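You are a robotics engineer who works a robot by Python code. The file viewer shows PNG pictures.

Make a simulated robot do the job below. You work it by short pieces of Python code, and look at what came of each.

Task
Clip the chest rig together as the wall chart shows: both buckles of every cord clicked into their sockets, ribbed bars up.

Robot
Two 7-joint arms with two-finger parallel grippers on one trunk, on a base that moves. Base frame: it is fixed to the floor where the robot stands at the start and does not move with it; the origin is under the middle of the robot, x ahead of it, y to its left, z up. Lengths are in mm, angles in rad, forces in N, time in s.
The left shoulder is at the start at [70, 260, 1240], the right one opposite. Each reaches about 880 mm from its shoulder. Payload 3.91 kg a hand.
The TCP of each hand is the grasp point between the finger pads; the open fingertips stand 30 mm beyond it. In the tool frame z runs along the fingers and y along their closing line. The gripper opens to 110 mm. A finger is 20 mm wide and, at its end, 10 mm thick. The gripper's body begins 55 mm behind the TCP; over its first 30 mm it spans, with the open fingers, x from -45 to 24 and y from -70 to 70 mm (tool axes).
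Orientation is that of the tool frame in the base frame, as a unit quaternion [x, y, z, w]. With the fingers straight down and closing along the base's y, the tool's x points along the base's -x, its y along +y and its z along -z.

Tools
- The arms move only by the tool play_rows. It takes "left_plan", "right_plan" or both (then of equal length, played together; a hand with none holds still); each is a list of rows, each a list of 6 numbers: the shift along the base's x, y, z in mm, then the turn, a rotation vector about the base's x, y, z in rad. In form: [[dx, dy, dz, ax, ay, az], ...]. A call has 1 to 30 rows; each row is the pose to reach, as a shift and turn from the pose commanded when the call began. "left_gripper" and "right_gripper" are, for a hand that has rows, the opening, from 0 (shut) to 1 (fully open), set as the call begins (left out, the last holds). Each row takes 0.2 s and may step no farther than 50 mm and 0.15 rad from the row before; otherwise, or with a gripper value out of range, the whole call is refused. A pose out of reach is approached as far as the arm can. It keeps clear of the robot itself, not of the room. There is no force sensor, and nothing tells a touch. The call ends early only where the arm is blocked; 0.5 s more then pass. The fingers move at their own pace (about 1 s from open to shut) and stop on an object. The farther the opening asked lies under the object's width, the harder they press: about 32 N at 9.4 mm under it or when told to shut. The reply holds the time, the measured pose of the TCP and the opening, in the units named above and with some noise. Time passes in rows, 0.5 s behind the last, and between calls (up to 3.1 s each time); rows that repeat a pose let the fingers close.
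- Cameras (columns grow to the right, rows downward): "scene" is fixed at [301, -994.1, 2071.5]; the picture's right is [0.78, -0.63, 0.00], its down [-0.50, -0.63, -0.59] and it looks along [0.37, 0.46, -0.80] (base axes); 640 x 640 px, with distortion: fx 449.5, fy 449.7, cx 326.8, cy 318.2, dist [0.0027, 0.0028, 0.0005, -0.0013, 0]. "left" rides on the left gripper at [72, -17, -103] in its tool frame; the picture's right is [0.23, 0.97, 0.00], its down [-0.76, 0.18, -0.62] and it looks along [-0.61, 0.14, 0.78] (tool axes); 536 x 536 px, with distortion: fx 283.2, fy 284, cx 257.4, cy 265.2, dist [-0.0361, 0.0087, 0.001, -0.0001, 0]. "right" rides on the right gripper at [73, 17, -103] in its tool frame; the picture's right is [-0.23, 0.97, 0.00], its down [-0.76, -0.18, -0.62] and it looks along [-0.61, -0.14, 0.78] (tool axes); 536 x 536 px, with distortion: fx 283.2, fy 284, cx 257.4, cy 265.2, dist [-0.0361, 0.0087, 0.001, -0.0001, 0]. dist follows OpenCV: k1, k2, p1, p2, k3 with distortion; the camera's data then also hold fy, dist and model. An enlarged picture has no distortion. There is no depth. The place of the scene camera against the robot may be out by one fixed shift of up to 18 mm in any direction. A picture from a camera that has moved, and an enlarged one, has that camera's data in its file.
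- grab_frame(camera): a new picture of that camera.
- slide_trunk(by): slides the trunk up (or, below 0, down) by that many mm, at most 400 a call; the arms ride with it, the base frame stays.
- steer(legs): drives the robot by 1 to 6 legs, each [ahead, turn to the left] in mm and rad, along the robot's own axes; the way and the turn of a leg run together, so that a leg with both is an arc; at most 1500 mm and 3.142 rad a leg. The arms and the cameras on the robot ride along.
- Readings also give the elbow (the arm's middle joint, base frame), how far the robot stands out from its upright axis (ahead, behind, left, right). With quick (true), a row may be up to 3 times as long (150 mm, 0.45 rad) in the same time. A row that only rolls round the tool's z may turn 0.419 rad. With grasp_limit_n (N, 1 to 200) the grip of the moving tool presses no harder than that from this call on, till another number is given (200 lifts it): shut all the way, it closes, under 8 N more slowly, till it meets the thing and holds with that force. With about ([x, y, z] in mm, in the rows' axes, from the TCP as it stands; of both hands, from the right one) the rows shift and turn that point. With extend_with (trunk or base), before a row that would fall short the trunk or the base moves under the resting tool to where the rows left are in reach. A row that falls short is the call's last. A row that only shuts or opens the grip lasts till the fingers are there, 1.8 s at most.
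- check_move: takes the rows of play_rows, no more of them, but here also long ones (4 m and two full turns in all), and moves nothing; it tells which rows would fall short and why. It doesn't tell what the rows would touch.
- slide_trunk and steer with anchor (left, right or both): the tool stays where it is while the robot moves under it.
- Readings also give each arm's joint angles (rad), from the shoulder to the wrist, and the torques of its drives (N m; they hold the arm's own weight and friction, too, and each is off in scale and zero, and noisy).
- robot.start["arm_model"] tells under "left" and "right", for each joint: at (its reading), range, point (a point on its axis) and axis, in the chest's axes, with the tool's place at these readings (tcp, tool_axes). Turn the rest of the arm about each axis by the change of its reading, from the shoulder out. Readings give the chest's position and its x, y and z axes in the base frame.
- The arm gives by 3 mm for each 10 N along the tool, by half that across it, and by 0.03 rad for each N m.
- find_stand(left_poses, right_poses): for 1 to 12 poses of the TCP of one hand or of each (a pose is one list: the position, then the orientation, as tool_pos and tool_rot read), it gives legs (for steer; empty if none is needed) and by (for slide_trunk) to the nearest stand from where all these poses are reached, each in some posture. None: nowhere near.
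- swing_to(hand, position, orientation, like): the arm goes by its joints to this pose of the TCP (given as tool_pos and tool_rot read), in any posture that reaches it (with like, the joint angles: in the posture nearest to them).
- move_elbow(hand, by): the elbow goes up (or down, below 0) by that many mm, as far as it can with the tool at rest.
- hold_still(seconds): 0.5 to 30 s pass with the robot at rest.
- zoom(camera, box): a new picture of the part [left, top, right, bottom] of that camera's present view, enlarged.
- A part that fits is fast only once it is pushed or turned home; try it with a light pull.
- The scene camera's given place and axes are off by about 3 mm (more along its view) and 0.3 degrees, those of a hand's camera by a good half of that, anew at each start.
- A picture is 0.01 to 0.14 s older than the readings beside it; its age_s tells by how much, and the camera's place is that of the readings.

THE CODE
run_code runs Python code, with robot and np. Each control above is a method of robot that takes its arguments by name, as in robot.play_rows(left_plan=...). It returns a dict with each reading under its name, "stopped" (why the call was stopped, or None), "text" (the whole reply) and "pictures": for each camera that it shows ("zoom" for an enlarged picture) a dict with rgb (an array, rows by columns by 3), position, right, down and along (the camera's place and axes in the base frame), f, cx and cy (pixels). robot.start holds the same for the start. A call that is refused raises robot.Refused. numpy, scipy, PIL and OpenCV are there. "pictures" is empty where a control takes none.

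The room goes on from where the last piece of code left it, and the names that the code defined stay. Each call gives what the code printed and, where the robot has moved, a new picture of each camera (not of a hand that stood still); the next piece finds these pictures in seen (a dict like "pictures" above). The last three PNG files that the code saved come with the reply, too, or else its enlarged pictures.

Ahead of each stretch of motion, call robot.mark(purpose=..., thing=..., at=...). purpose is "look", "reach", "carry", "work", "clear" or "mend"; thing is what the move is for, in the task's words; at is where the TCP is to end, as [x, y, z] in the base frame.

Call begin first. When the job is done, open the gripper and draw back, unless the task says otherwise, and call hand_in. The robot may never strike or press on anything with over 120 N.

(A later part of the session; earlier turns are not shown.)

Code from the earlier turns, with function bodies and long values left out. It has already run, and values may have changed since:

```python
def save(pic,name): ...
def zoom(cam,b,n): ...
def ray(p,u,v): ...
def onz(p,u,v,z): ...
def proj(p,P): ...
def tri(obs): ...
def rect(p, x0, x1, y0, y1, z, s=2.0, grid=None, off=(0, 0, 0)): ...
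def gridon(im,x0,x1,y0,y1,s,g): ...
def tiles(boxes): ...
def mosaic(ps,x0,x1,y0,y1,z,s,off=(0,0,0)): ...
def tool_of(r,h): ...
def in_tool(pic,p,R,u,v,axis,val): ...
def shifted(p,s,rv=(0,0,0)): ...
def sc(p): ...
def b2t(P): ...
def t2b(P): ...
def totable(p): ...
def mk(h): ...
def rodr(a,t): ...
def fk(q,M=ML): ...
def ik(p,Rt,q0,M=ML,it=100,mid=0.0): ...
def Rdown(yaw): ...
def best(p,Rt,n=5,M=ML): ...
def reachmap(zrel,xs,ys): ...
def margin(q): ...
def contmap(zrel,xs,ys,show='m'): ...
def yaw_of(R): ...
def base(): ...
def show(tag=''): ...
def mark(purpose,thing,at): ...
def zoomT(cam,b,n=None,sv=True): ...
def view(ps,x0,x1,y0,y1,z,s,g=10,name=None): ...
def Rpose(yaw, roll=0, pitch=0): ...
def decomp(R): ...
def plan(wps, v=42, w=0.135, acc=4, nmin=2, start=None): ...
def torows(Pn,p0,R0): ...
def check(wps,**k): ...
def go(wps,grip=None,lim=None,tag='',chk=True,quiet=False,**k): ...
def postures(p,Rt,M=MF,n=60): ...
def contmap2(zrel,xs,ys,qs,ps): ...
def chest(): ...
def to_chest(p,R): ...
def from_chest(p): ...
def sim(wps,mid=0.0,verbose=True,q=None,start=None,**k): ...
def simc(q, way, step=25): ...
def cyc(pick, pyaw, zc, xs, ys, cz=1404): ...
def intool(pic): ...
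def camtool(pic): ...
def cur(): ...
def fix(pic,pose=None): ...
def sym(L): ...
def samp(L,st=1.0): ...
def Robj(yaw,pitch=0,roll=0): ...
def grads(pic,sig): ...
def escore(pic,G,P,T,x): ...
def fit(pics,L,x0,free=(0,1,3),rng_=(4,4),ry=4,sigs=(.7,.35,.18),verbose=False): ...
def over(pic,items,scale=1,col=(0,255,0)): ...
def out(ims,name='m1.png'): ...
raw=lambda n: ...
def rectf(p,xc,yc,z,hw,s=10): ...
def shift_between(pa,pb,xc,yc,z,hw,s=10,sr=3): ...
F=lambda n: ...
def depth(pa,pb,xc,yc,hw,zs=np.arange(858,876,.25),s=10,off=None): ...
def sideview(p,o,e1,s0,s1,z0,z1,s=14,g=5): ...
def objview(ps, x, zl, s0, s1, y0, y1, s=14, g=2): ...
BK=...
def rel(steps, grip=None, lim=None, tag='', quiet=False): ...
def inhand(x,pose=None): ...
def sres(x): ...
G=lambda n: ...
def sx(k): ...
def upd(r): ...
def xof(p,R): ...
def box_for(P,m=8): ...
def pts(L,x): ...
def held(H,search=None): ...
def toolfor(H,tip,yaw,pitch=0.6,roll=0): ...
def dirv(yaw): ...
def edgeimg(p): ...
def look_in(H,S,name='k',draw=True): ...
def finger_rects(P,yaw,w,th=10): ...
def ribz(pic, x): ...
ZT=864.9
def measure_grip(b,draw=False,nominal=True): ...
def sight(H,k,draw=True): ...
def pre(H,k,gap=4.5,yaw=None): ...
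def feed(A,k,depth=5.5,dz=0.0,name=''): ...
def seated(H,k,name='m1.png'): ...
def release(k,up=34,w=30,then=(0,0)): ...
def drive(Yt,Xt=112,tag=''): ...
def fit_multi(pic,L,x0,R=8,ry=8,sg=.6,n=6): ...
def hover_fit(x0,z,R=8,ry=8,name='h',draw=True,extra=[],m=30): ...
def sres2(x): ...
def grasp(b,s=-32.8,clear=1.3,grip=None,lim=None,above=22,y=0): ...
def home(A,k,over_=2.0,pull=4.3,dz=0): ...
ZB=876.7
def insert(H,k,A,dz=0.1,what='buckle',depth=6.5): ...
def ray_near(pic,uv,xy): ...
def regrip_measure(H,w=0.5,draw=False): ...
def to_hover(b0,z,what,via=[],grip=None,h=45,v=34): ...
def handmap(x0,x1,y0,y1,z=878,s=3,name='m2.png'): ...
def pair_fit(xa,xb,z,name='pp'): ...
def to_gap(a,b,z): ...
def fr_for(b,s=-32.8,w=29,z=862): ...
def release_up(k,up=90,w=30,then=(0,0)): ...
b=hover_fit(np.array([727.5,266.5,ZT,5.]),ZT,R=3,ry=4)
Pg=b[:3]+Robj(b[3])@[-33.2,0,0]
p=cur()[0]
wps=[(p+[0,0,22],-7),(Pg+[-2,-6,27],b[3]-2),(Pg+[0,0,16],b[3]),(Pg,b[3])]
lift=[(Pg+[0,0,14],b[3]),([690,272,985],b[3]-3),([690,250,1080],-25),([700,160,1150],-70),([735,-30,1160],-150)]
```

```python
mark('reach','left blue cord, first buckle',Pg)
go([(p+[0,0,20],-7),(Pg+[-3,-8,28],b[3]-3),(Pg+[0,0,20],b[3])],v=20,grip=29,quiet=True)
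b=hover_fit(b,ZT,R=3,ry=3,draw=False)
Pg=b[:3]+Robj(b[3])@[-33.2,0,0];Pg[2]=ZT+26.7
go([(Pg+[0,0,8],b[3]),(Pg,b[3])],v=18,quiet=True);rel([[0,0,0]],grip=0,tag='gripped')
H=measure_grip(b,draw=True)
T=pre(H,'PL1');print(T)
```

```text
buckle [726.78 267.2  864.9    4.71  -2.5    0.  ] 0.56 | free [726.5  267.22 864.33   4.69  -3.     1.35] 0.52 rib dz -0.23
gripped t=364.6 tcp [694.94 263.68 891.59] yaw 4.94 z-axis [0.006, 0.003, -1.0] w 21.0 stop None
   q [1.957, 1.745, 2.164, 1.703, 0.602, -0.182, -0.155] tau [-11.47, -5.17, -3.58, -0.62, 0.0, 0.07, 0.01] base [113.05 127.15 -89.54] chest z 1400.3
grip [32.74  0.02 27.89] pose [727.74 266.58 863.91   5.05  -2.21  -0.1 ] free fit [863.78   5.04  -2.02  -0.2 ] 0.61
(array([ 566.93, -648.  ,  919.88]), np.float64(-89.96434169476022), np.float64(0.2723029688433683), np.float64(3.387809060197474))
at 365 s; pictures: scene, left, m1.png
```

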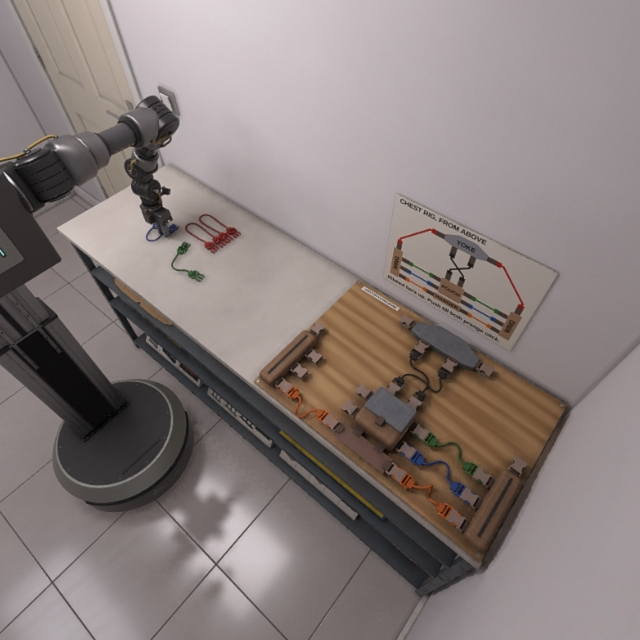

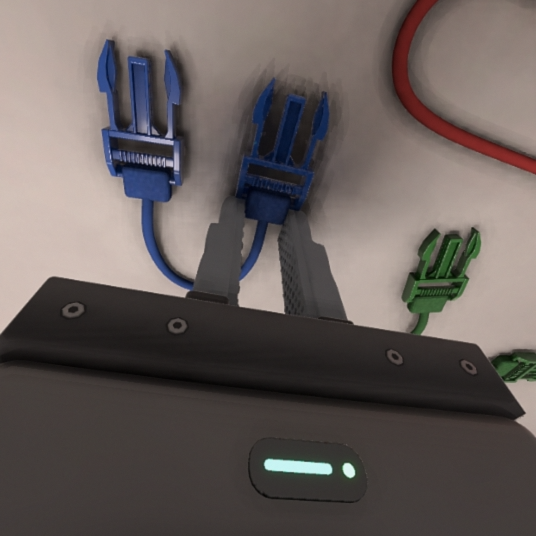

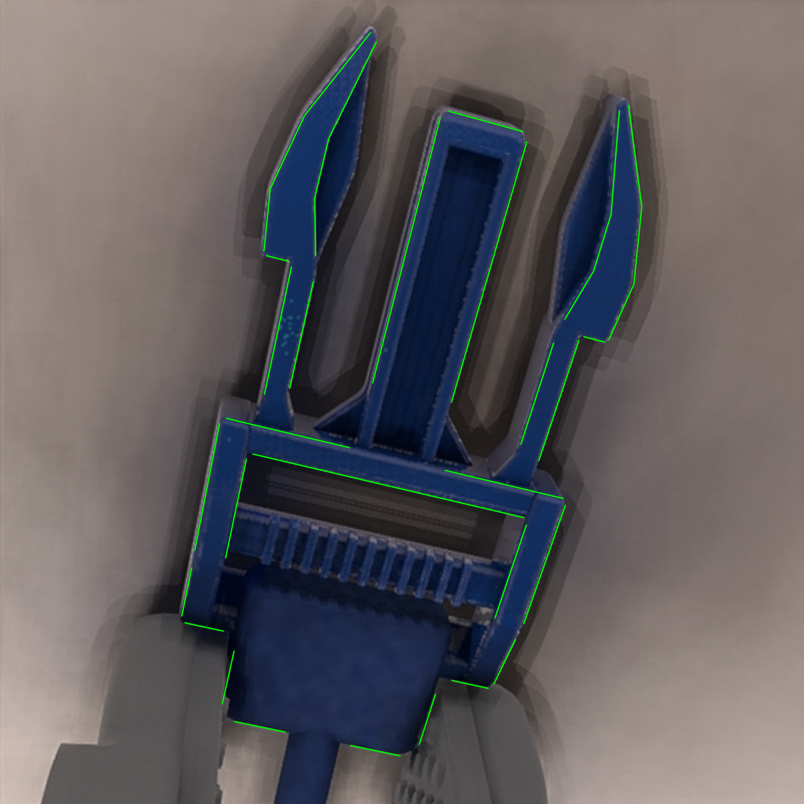

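```python
mark('carry','left blue cord, first buckle to the middle left socket of the pouch',T[0])
p=cur()[0]
lift=[(p+[0,0,14],5),([690,274,985],2),([690,262,1080],-22),([700,175,1146],-70),([765,-130,1155],-155)]
go(lift,v=30)
zoomT('scene',[210,190,310,290],'hang')
```

```text
t=370.7 tcp [ 764.43 -131.08 1154.53] yaw -154.94 z-axis [0.005, 0.002, -1.0] w 21.1 stop None
   q [1.957, 0.476, 1.772, 1.916, 1.093, 0.192, -1.974] tau [20.89, -3.52, -6.44, -2.76, -0.06, 0.03, -0.01] base [113.03 127.05 -89.54] chest z 1403.4
at 372 s; pictures: scene, left, hang.png
```

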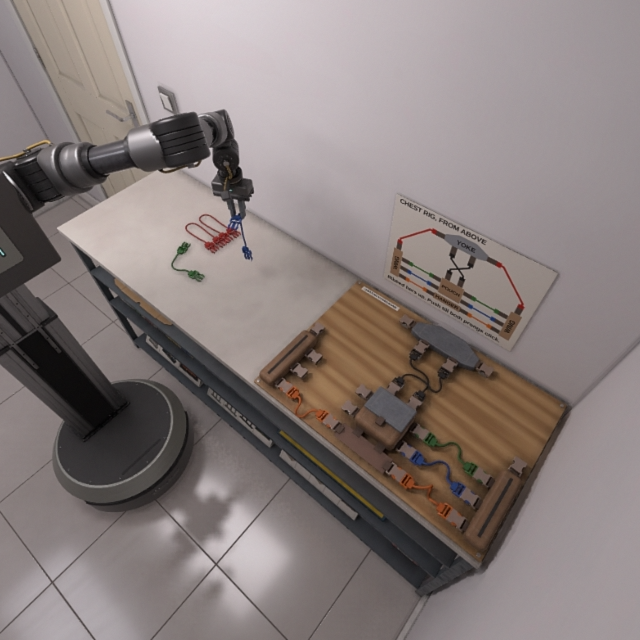

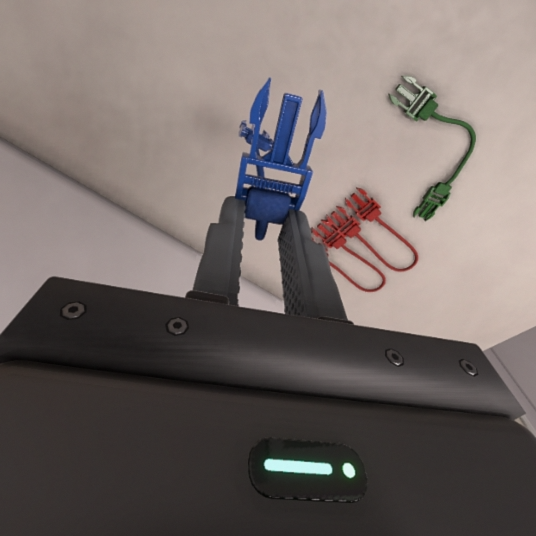

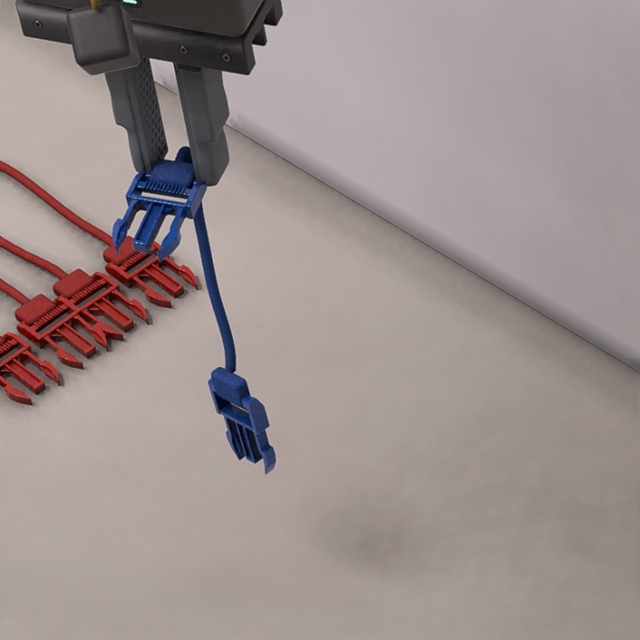

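```python
zoomT('scene',[230,235,266,271],'hg',False);zoomT('left',[220,100,290,170],'hl',False)
out([G('hg')['rgb']],'m1.png');out([F('hl')['rgb']],'m2.png')
```

```text
at 377 s; pictures: m1.png, m2.png
```

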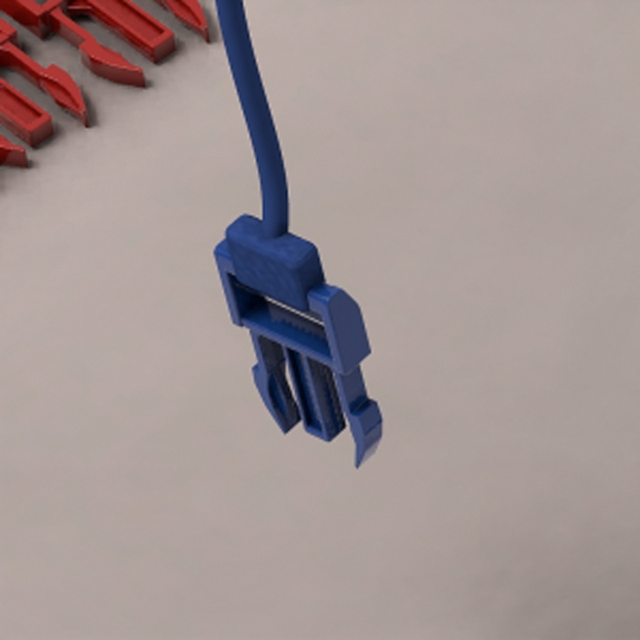

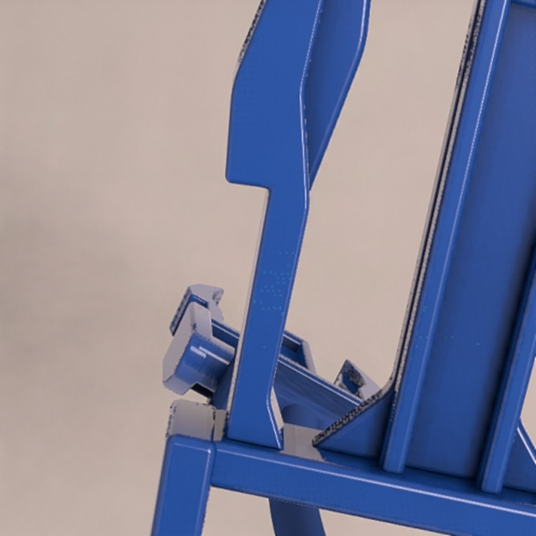

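```python
X1,e=tri([(G('hg'),358,466),(F('hl'),222,292)]);X2,e2=tri([(G('hg'),287,432),(F('hl'),347,362)]);print(X1,e,X2,e2)
d=X2-X1;print(np.degrees(np.arctan2(d[1],d[0])),cur()[0]-(X1+X2)/2)
```

```text
[ 781.51 -129.49  905.11] [3.865284392364157, 3.8652843923641518] [ 779.08 -107.35  902.48] [2.860278071744249, 2.8602780717441125]
96.25226259488228 [-15.86 -12.67 250.74]
at 377 s; pictures: none, as the robot has not moved
```

```python
zoomT('scene',[230,235,266,271],'hg',False);zoomT('left',[220,100,290,170],'hl',False)
out([G('hg')['rgb'],F('hl')['rgb']],'m1.png')
```

```text
at 381 s; pictures: m1.png
```

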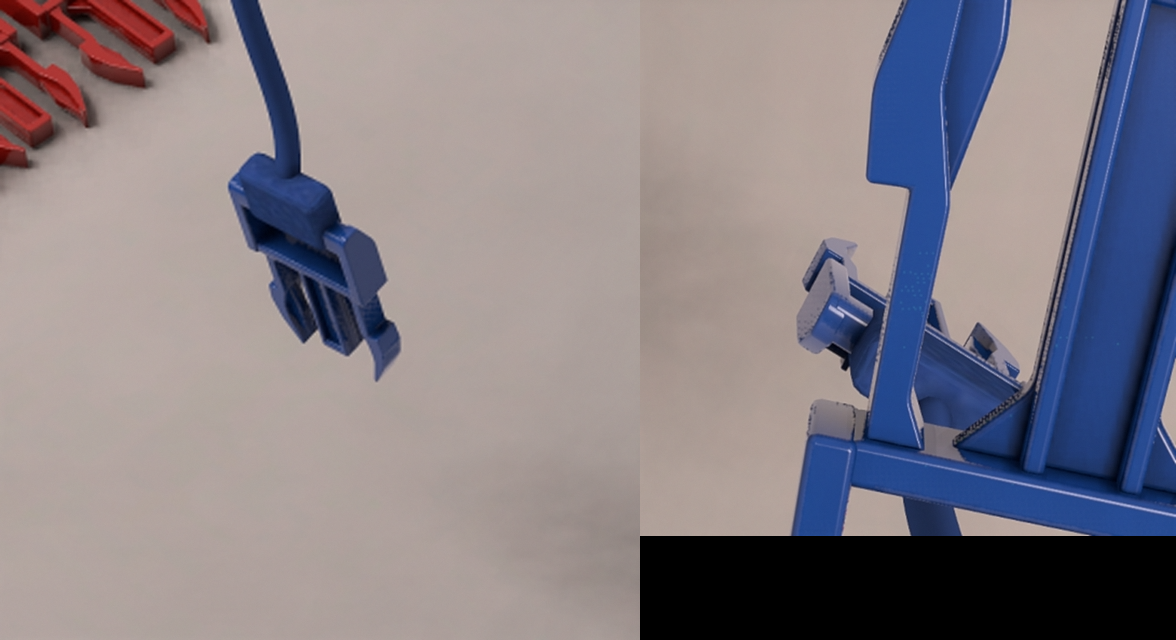

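```python
drive(-387)
wps=[([738,-645,1105],-153),([655,-647,1018],-145),([590,-648,955],-112),(T[0]+[2,1,7],T[1]-2,T[2],T[3]),T]
go(wps,v=27)
H=regrip_measure(H)
A=sight(H,'PL1')
```

```text
[[514.0470766395426, -0.007948053083363013]]
 t=385.5 tcp [ 762.99 -659.15 1154.95] yaw -155.35 z-axis [0.005, 0.002, -1.0] w 21.1 stop None
   q [1.957, 0.478, 1.772, 1.916, 1.093, 0.192, -1.974] tau [21.14, -4.07, -6.1, -2.73, 0.05, 0.09, -0.06] base [ 110.79 -397.04  -90.06] chest z 1403.9
 t=390.9 tcp [ 566.69 -648.8   919.07] yaw -90.12 z-axis [0.006, -0.064, -0.998] w 21.1 stop None
   q [1.29, 0.14, 2.304, 2.112, 1.133, -0.637, -0.663] tau [22.23, 2.89, -4.28, 1.67, 0.05, -0.01, -0.03] base [ 110.81 -396.94  -90.06] chest z 1403.0
grip [32.62 -0.38 28.18] was [32.74  0.02 27.89] | free fit z,yaw,pitch,roll [892.82 -89.39   0.84   0.71] expected [893.33 -90.     1.08   0.06] rib [0.3 0.1] 0.67
tip in socket frame [-3.32 -0.66 -0.85] dyaw 0.50 pitch 0.96 roll 0.39 | slip [-0.   -0.01] 0.01 rib dz 0.07 | socket [ 568.17 -716.99  894.4   -89.45] z by scale 893.82 scores 0.63 0.41
at 391 s; pictures: scene, right, left, m1.png
```

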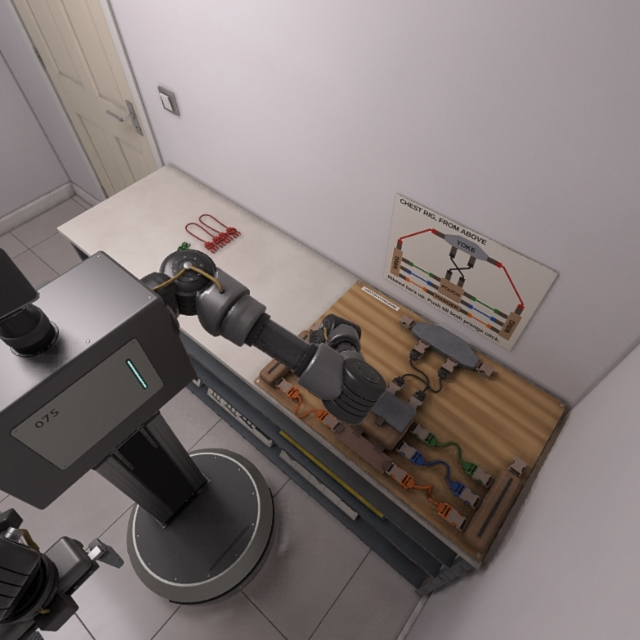

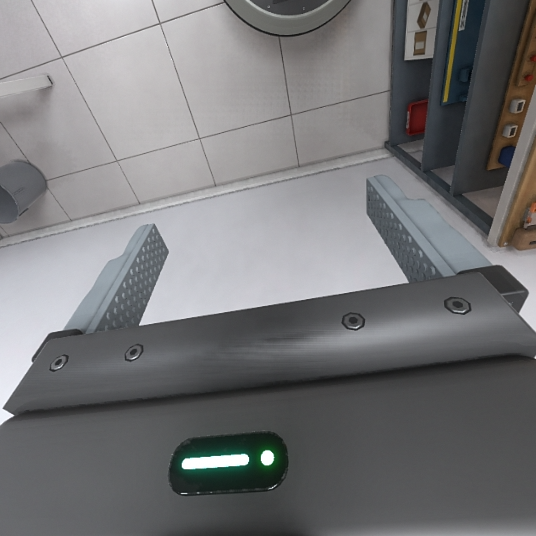

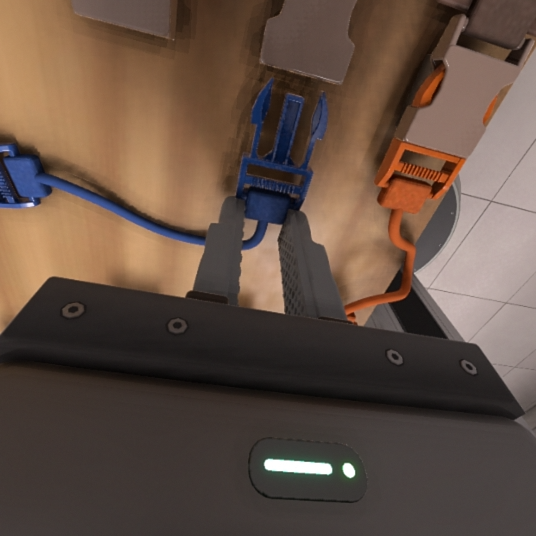

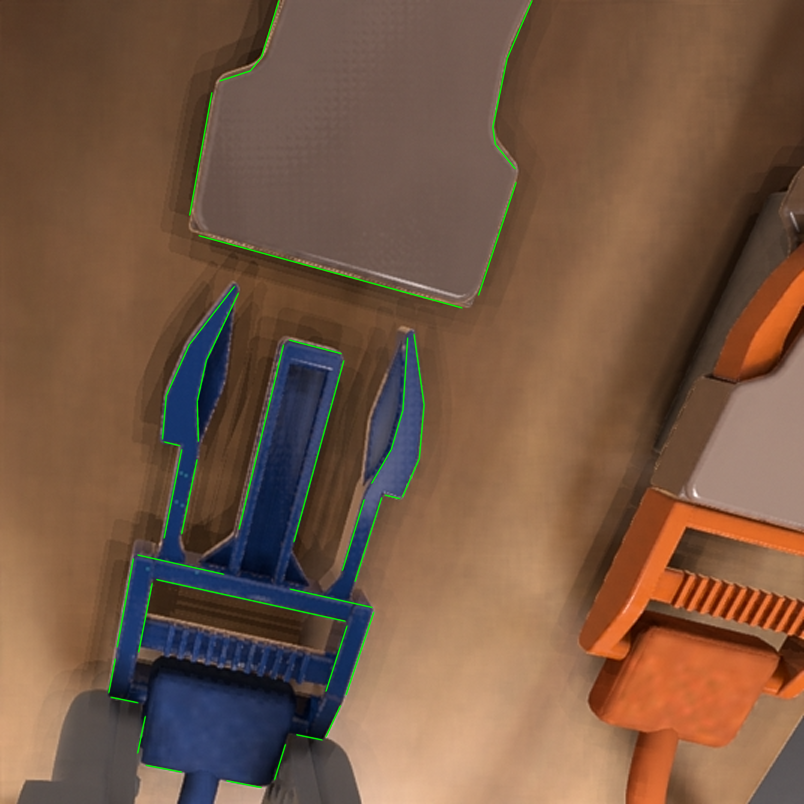

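```python
res=insert(H,'PL1',A,dz=-0.8,what='left blue cord, first buckle');print(res is True)
handmap(540,800,-740,-560)
```

```text
t=391.9 tcp [ 567.52 -658.26  919.16] yaw -90.64 z-axis [0.004, -0.062, -0.998] w 21.1 stop None
   q [1.3, 0.124, 2.293, 2.094, 1.121, -0.618, -0.634] tau [23.54, 2.14, -4.86, 1.42, 0.06, -0.06, -0.02] base [ 110.81 -396.94  -90.06] chest z 1403.1
tip in socket frame [ 5.05 -0.21 -0.86] dyaw -0.10 pitch 0.87 roll 0.30 | slip [-0.01 -0.03] -0.06 rib dz -0.07 | socket [ 567.86 -718.06  894.4   -89.76] z by scale 894.20 scores 0.57 0.48
 t=394.0 tcp [ 568.58 -683.15  919.4 ] yaw -90.70 z-axis [0.0, -0.063, -0.998] w 21.0 stop None
   q [1.325, 0.079, 2.271, 2.046, 1.087, -0.574, -0.529] tau [23.68, 3.41, -5.9, 1.9, -0.67, -0.02, 0.0] base [ 110.79 -397.04  -90.06] chest z 1403.0
seated: tip in socket frame [30.32 -0.1  -0.58] slip [-0.08  0.01] socket [ 568.6  -717.65  894.4   -89.84] z by scale 894.62
True
at 394 s; pictures: scene, left, m1.png, m2.png
```

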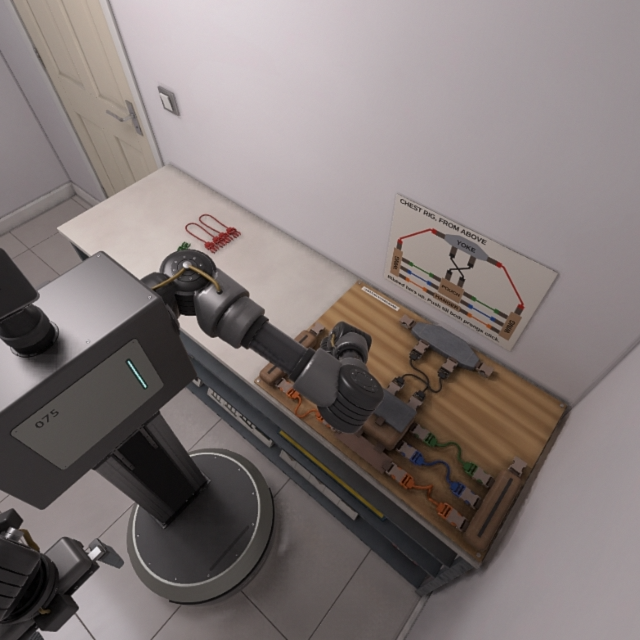

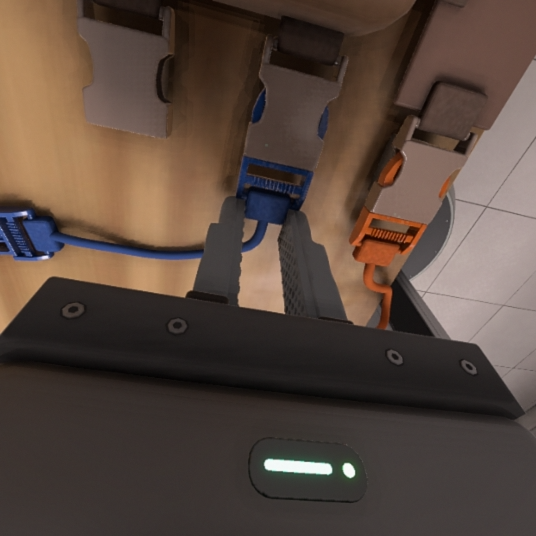

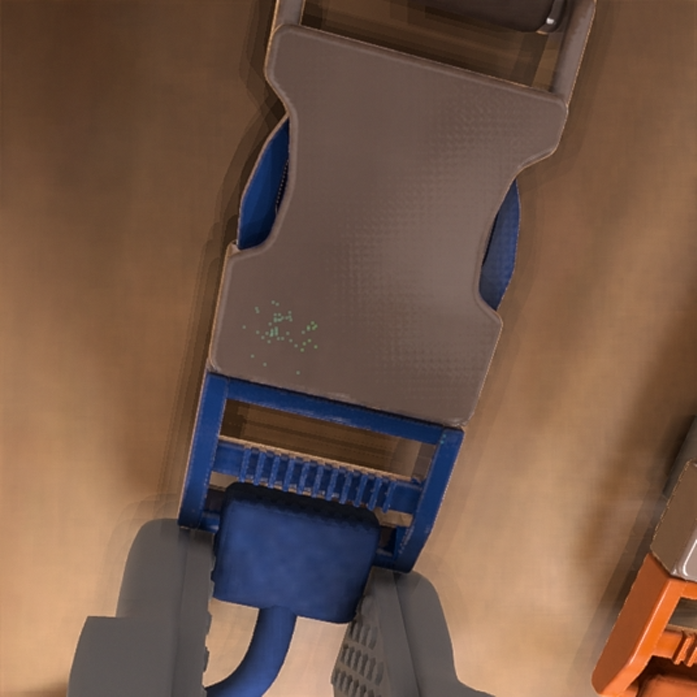

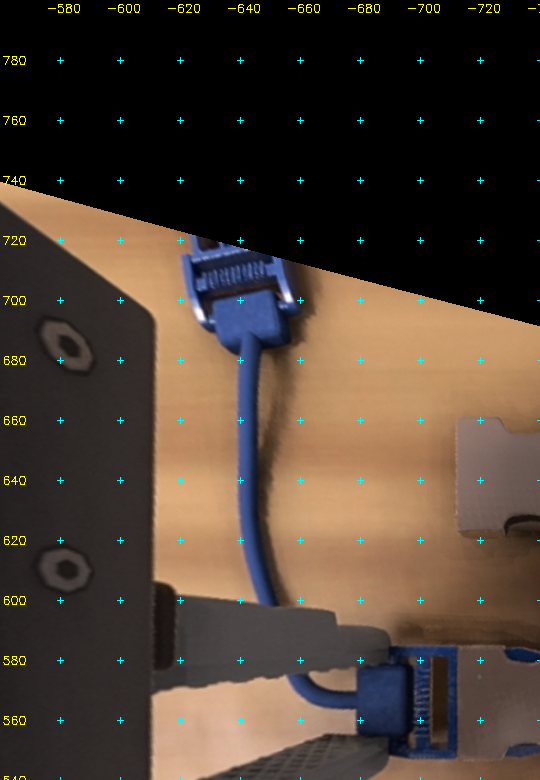

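```python
release('PL1',up=34,w=30,then=(3,3))
b=to_hover((716,-639,13),ZB,'left blue cord, second buckle',via=[([610,-668,968],-58)],grip=29)
```

```text
t=399.2 tcp [ 685.27 -645.95  948.66] yaw 13.19 z-axis [0.002, -0.002, -1.0] w 29.8 stop None
   q [1.428, 0.431, 2.246, 1.883, 1.014, -0.305, 1.103] tau [21.61, 2.28, -5.22, -0.05, 0.03, 0.28, -0.01] base [ 110.81 -396.94  -90.06] chest z 1405.3
buckle [ 716.46 -637.91  876.7    12.1    -2.5     0.  ] 0.70 | free [ 716.47 -637.9   876.77   12.08   -2.68    0.24] 0.66 rib dz 0.09
at 399 s; pictures: scene, left, m1.png
```

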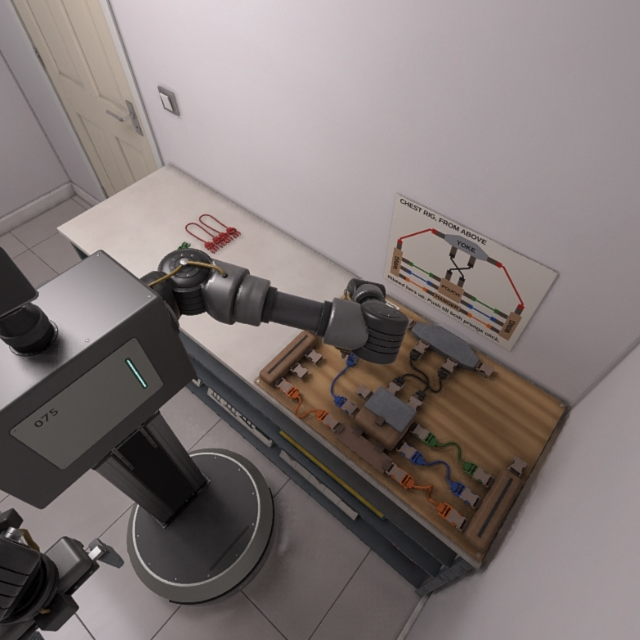

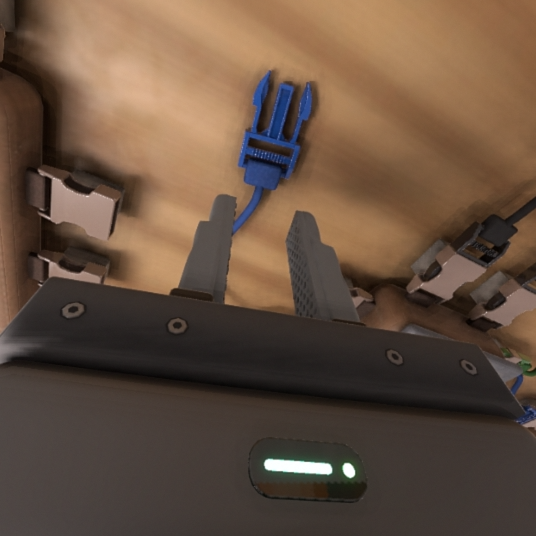

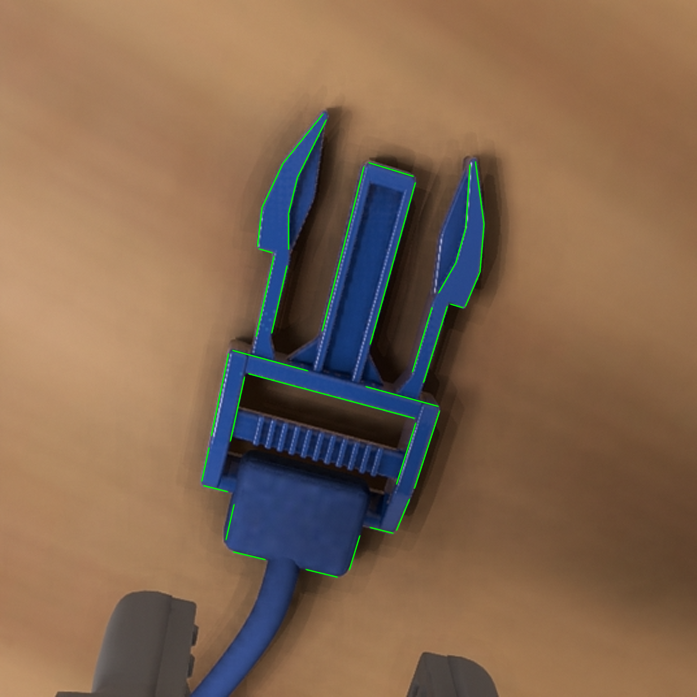

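```python
grasp(b,clear=1.3,s=-33.2)
H=measure_grip(b)
T=pre(H,'LW1');print(T)
mark('carry','left blue cord, second buckle to the middle socket of the left wing',T[0])
p=cur()[0]
go([(p+[-4,0,18],b[3]+4),([632,-648,950],55),([576,-643,930],84,T[2],T[3]),T],v=27)
H=regrip_measure(H)
A=sight(H,'LW1')
```

```text
gripped t=401.3 tcp [ 684.03 -644.3   901.7 ] yaw 12.16 z-axis [-0.0, -0.001, -1.0] w 21.1 stop None
   q [1.302, 0.407, 2.297, 1.77, 1.005, -0.36, 1.192] tau [21.26, 3.16, -5.43, 0.47, -0.04, 0.08, 0.0] base [ 110.81 -396.94  -90.06] chest z 1401.6
grip [33.25 -0.05 25.46] pose [ 716.52 -637.27  876.23   12.12   -2.54    0.32] free fit [876.03  12.05  -2.69   0.65] 0.69
(array([ 566.98, -638.02,  917.47]), np.float64(90.20555531355805), np.float64(-0.3744205132989368), np.float64(3.311257278581954))
 t=404.5 tcp [ 565.84 -638.38  918.24] yaw 90.17 z-axis [0.01, 0.056, -0.998] w 21.1 stop None
   q [1.306, 0.091, 2.3, 2.091, 1.014, -0.524, 2.613] tau [23.35, 2.19, -4.68, 1.5, -0.2, 0.11, -0.05] base [ 110.81 -396.94  -90.06] chest z 1404.0
grip [33.33  0.32 25.44] was [33.25 -0.05 25.46] | free fit z,yaw,pitch,roll [894.26  89.1    0.43   0.27] expected [894.69  90.11   0.7   -0.2 ] rib [0.66 0.2 ] 0.67
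tip in socket frame [-4.55 -0.42  0.62] dyaw -0.94 pitch 0.57 roll 0.03 | slip [-0.02  0.04] 0.08 rib dz 0.30 | socket [ 566.29 -568.59  894.4    90.39] z by scale 895.21 scores 0.60 0.32
at 405 s; pictures: scene, left, m1.png
```

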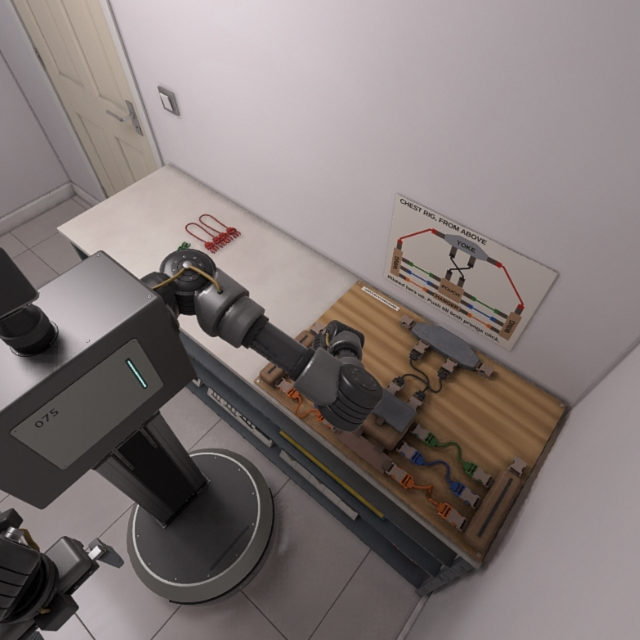

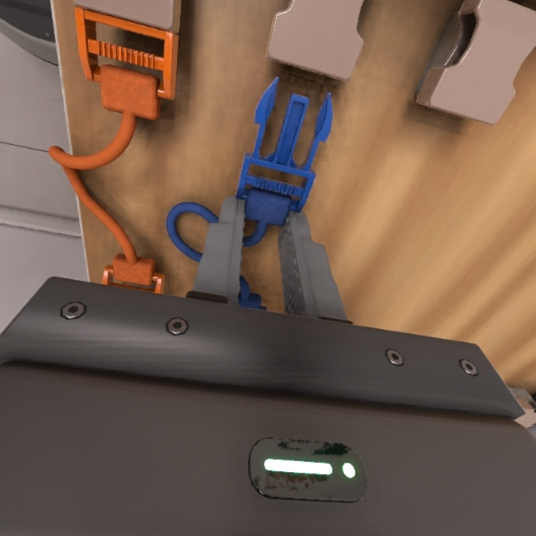

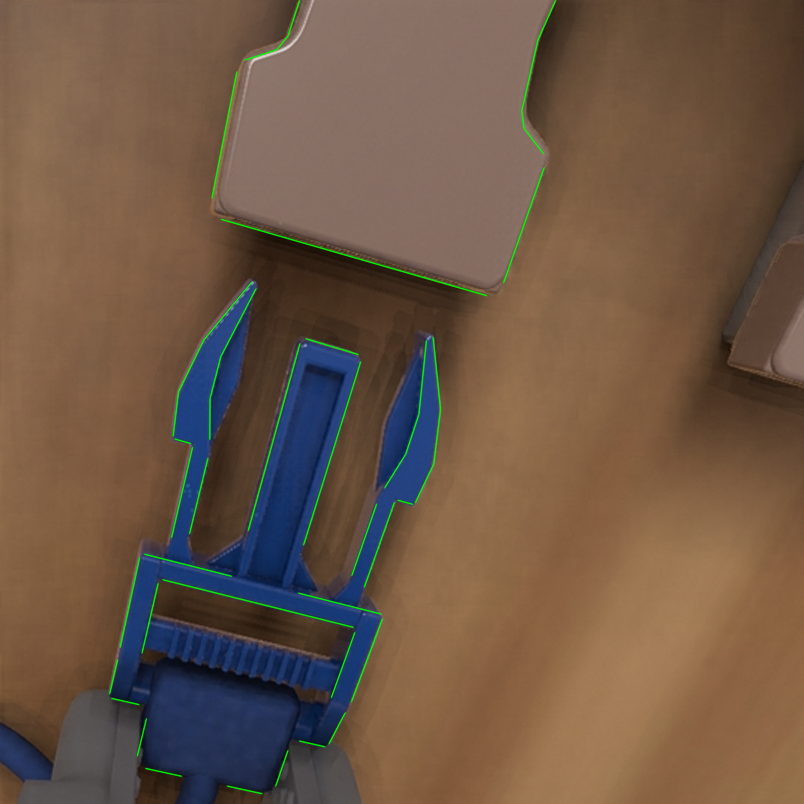

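```python
res=insert(H,'LW1',A,dz=-0.4,what='left blue cord, second buckle');print(res is True)
zoomT('scene',[160,225,230,295],'k')
```

```text
t=405.4 tcp [ 566.98 -627.33  917.3 ] yaw 91.11 z-axis [0.01, 0.056, -0.998] w 21.1 stop None
   q [1.292, 0.112, 2.309, 2.108, 1.028, -0.546, 2.585] tau [22.51, 2.44, -4.35, 2.22, -0.11, 0.52, 0.04] base [ 110.81 -396.94  -90.06] chest z 1404.0
tip in socket frame [ 5.94 -0.32 -0.33] dyaw -0.10 pitch 0.56 roll -0.02 | slip [0.   0.01] -0.01 rib dz 0.26 | socket [ 566.56 -568.06  894.4    89.91] z by scale 893.73 scores 0.55 0.46
 t=407.5 tcp [ 567.42 -603.53  917.29] yaw 91.13 z-axis [0.01, 0.058, -0.998] w 21.1 stop None
   q [1.227, 0.126, 2.278, 2.145, 1.127, -0.599, 2.499] tau [23.28, 1.99, -4.83, 0.82, 0.08, -0.02, 0.07] base [ 110.81 -396.94  -90.06] chest z 1403.3
seated: tip in socket frame [30.52 -0.31 -0.19] slip [-0.03  0.03] socket [ 566.95 -568.76  894.4    90.18] z by scale 894.51
True
at 408 s; pictures: scene, left, m1.png, k.png
```

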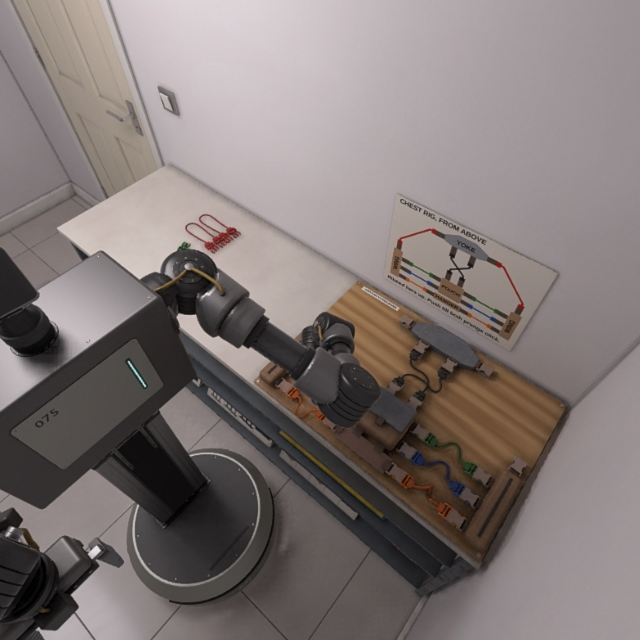

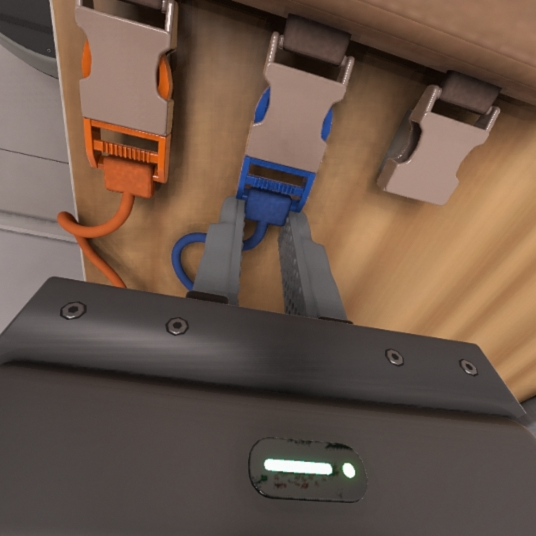

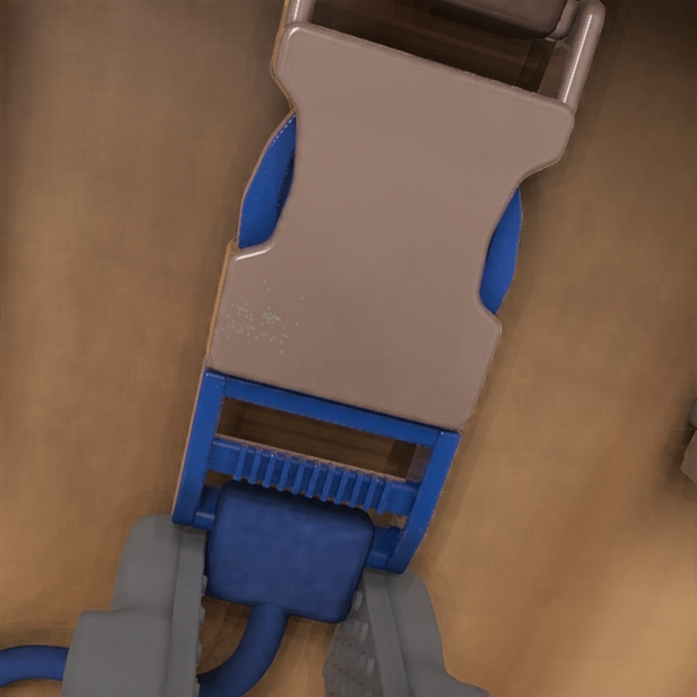

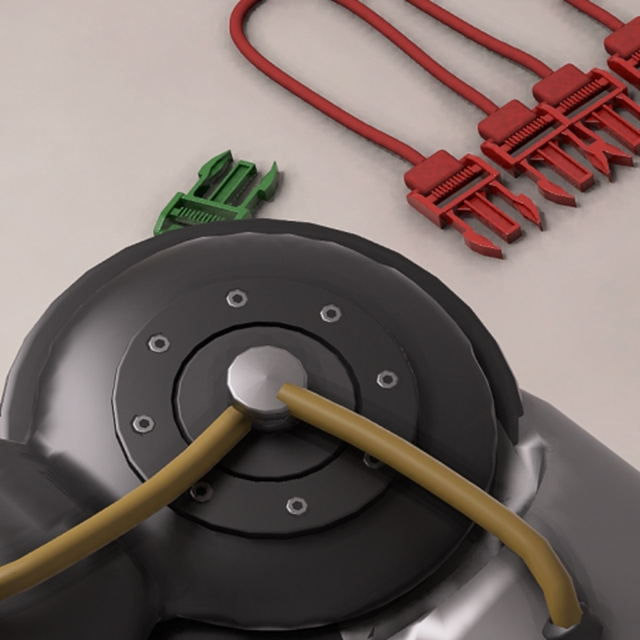

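```python
release_up('LW1',up=90,then=(30,10))
mark('reach','left green cord, first buckle',[614,21,ZT+27])
drive(-130)
zoomT('scene',[155,225,225,295],'k')
```

```text
[[-266.93730859534963, 0.0010519469166368905]]
 t=411.8 tcp [ 597.46 -325.01 1008.36] yaw 90.90 z-axis [0.01, 0.06, -0.998] w 29.8 stop None
   q [1.431, 0.288, 2.11, 2.351, 1.237, -0.421, 2.147] tau [20.88, 2.14, -4.97, 0.92, -0.21, 0.2, 0.04] base [ 113.52 -126.65  -90.  ] chest z 1402.8
at 412 s; pictures: scene, right, left, k.png
```

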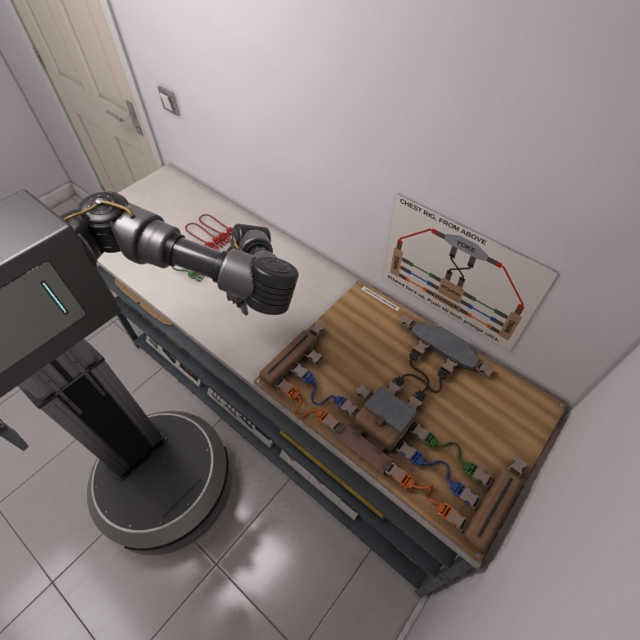

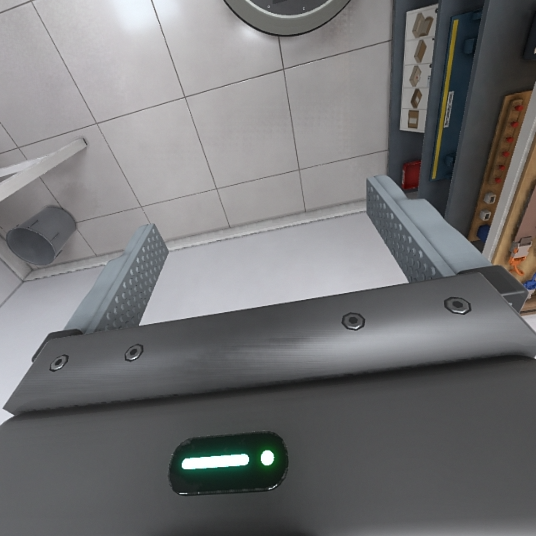

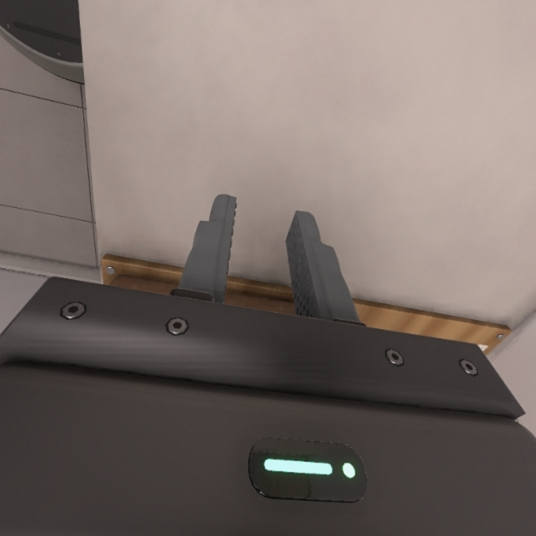

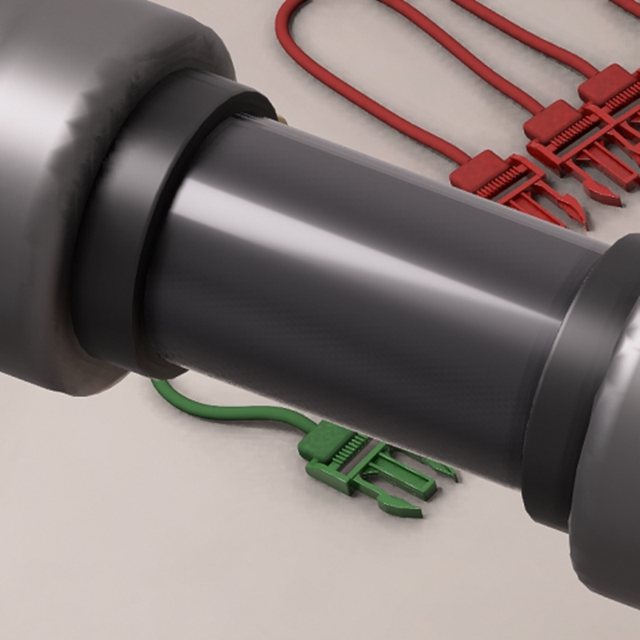

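```python
pic=G('k');c=onz(pic,368,462,ZT+4);t=onz(pic,432,487,ZT+3);print(c,t);d=t-c;y=np.degrees(np.arctan2(d[1],d[0]));print(y)
g,s=fit_multi(pic,BK,np.array([c[0],c[1],ZT,y,-2.5,0]),5,10);print(g,s);out([over(pic,[(BK,g)],1.3)])
Pg=g[:3]-32.8*dirv(g[3]);print(Pg)
via=[([625,-130,995],5)]
wps=via+[([Pg[0],Pg[1],ZT+72],g[3]),([Pg[0],Pg[1],ZT+27],g[3])]
sim(wps,verbose=3,v=40);print(check(wps,v=40))
```

```text
[628.72   4.6  868.9 ] [636.49 -23.48 867.9 ]
-74.52317085334036
[632.16   4.91 864.9  -80.07  -2.5    0.  ] 0.3794852452256158
[626.51  37.22 864.9 ]
1 [ 598. -321. 1008.   89.] [ 1.43  0.3   2.11  2.35  1.24 -0.43  2.09] 0
4 [ 606. -282. 1008.   73.] [ 1.4   0.47  2.16  2.4   1.28 -0.48  1.58] 0
7 [ 615. -229. 1005.   50.] [ 1.35  0.71  2.23  2.4   1.33 -0.51  0.91] 0
10 [ 622. -178. 1000.   27.] [ 1.27  0.92  2.31  2.37  1.34 -0.49  0.32] 0
13 [ 625. -129.  995.    4.] [ 1.17  1.09  2.43  2.32  1.32 -0.47 -0.2 ] 0
16 [626. -83. 989. -18.] [ 1.2   1.32  2.53  2.25  1.14 -0.44 -0.69] 0
19 [626. -38. 982. -41.] [ 1.32  1.54  2.54  2.17  0.96 -0.38 -1.17] 0
22 [626.   6. 970. -64.] [ 1.39  1.72  2.53  2.06  0.84 -0.32 -1.61] 0
25 [627.  37. 919. -80.] [ 1.59  1.9   2.52  1.89  0.62 -0.27 -1.9 ] 0
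27 [627.  37. 892. -80.] [ 1.69  1.96  2.52  1.82  0.53 -0.26 -1.9 ] 0
(27, 'every row is in reach')
at 412 s; pictures: scene, m1.png
```

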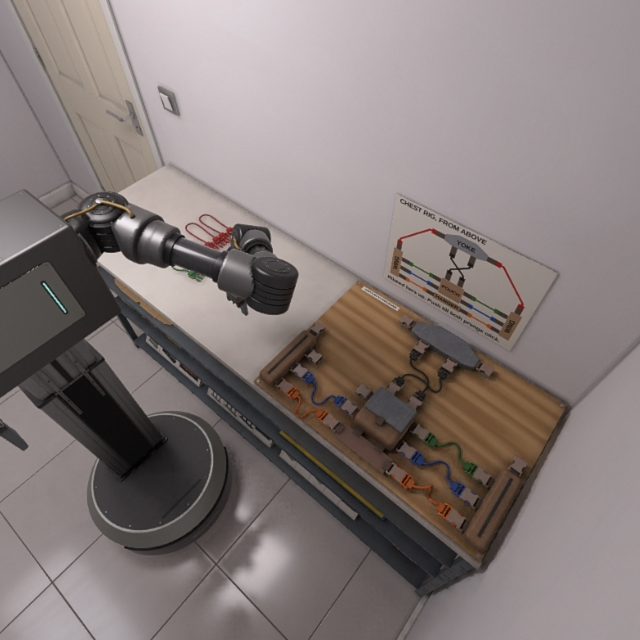

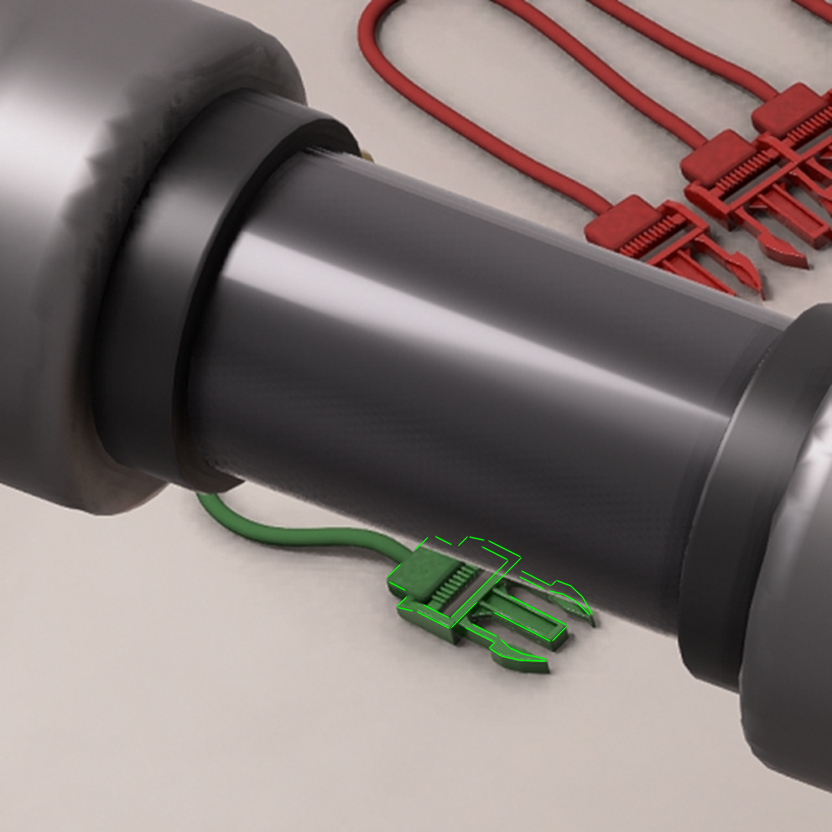

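```python
b=to_hover((g[0],g[1],g[3]),ZT,'left green cord, first buckle',via=via,grip=29,v=40)
```

```text
t=417.3 tcp [625.55  37.13 936.42] yaw -79.93 z-axis [0.001, -0.002, -1.0] w 29.8 stop None
   q [1.775, 1.803, 2.169, 1.923, 0.819, -0.295, -1.873] tau [-13.1, -2.27, -4.72, -0.13, 0.04, 0.25, -0.03] base [ 113.5  -126.75  -90.12] chest z 1401.8
buckle [633.11   5.17 864.9  -79.67  -2.5    0.  ] 0.57 | free [633.11   5.11 864.99 -79.64  -1.88  -0.38] 0.55 rib dz -0.36
at 417 s; pictures: scene, left, m1.png
```

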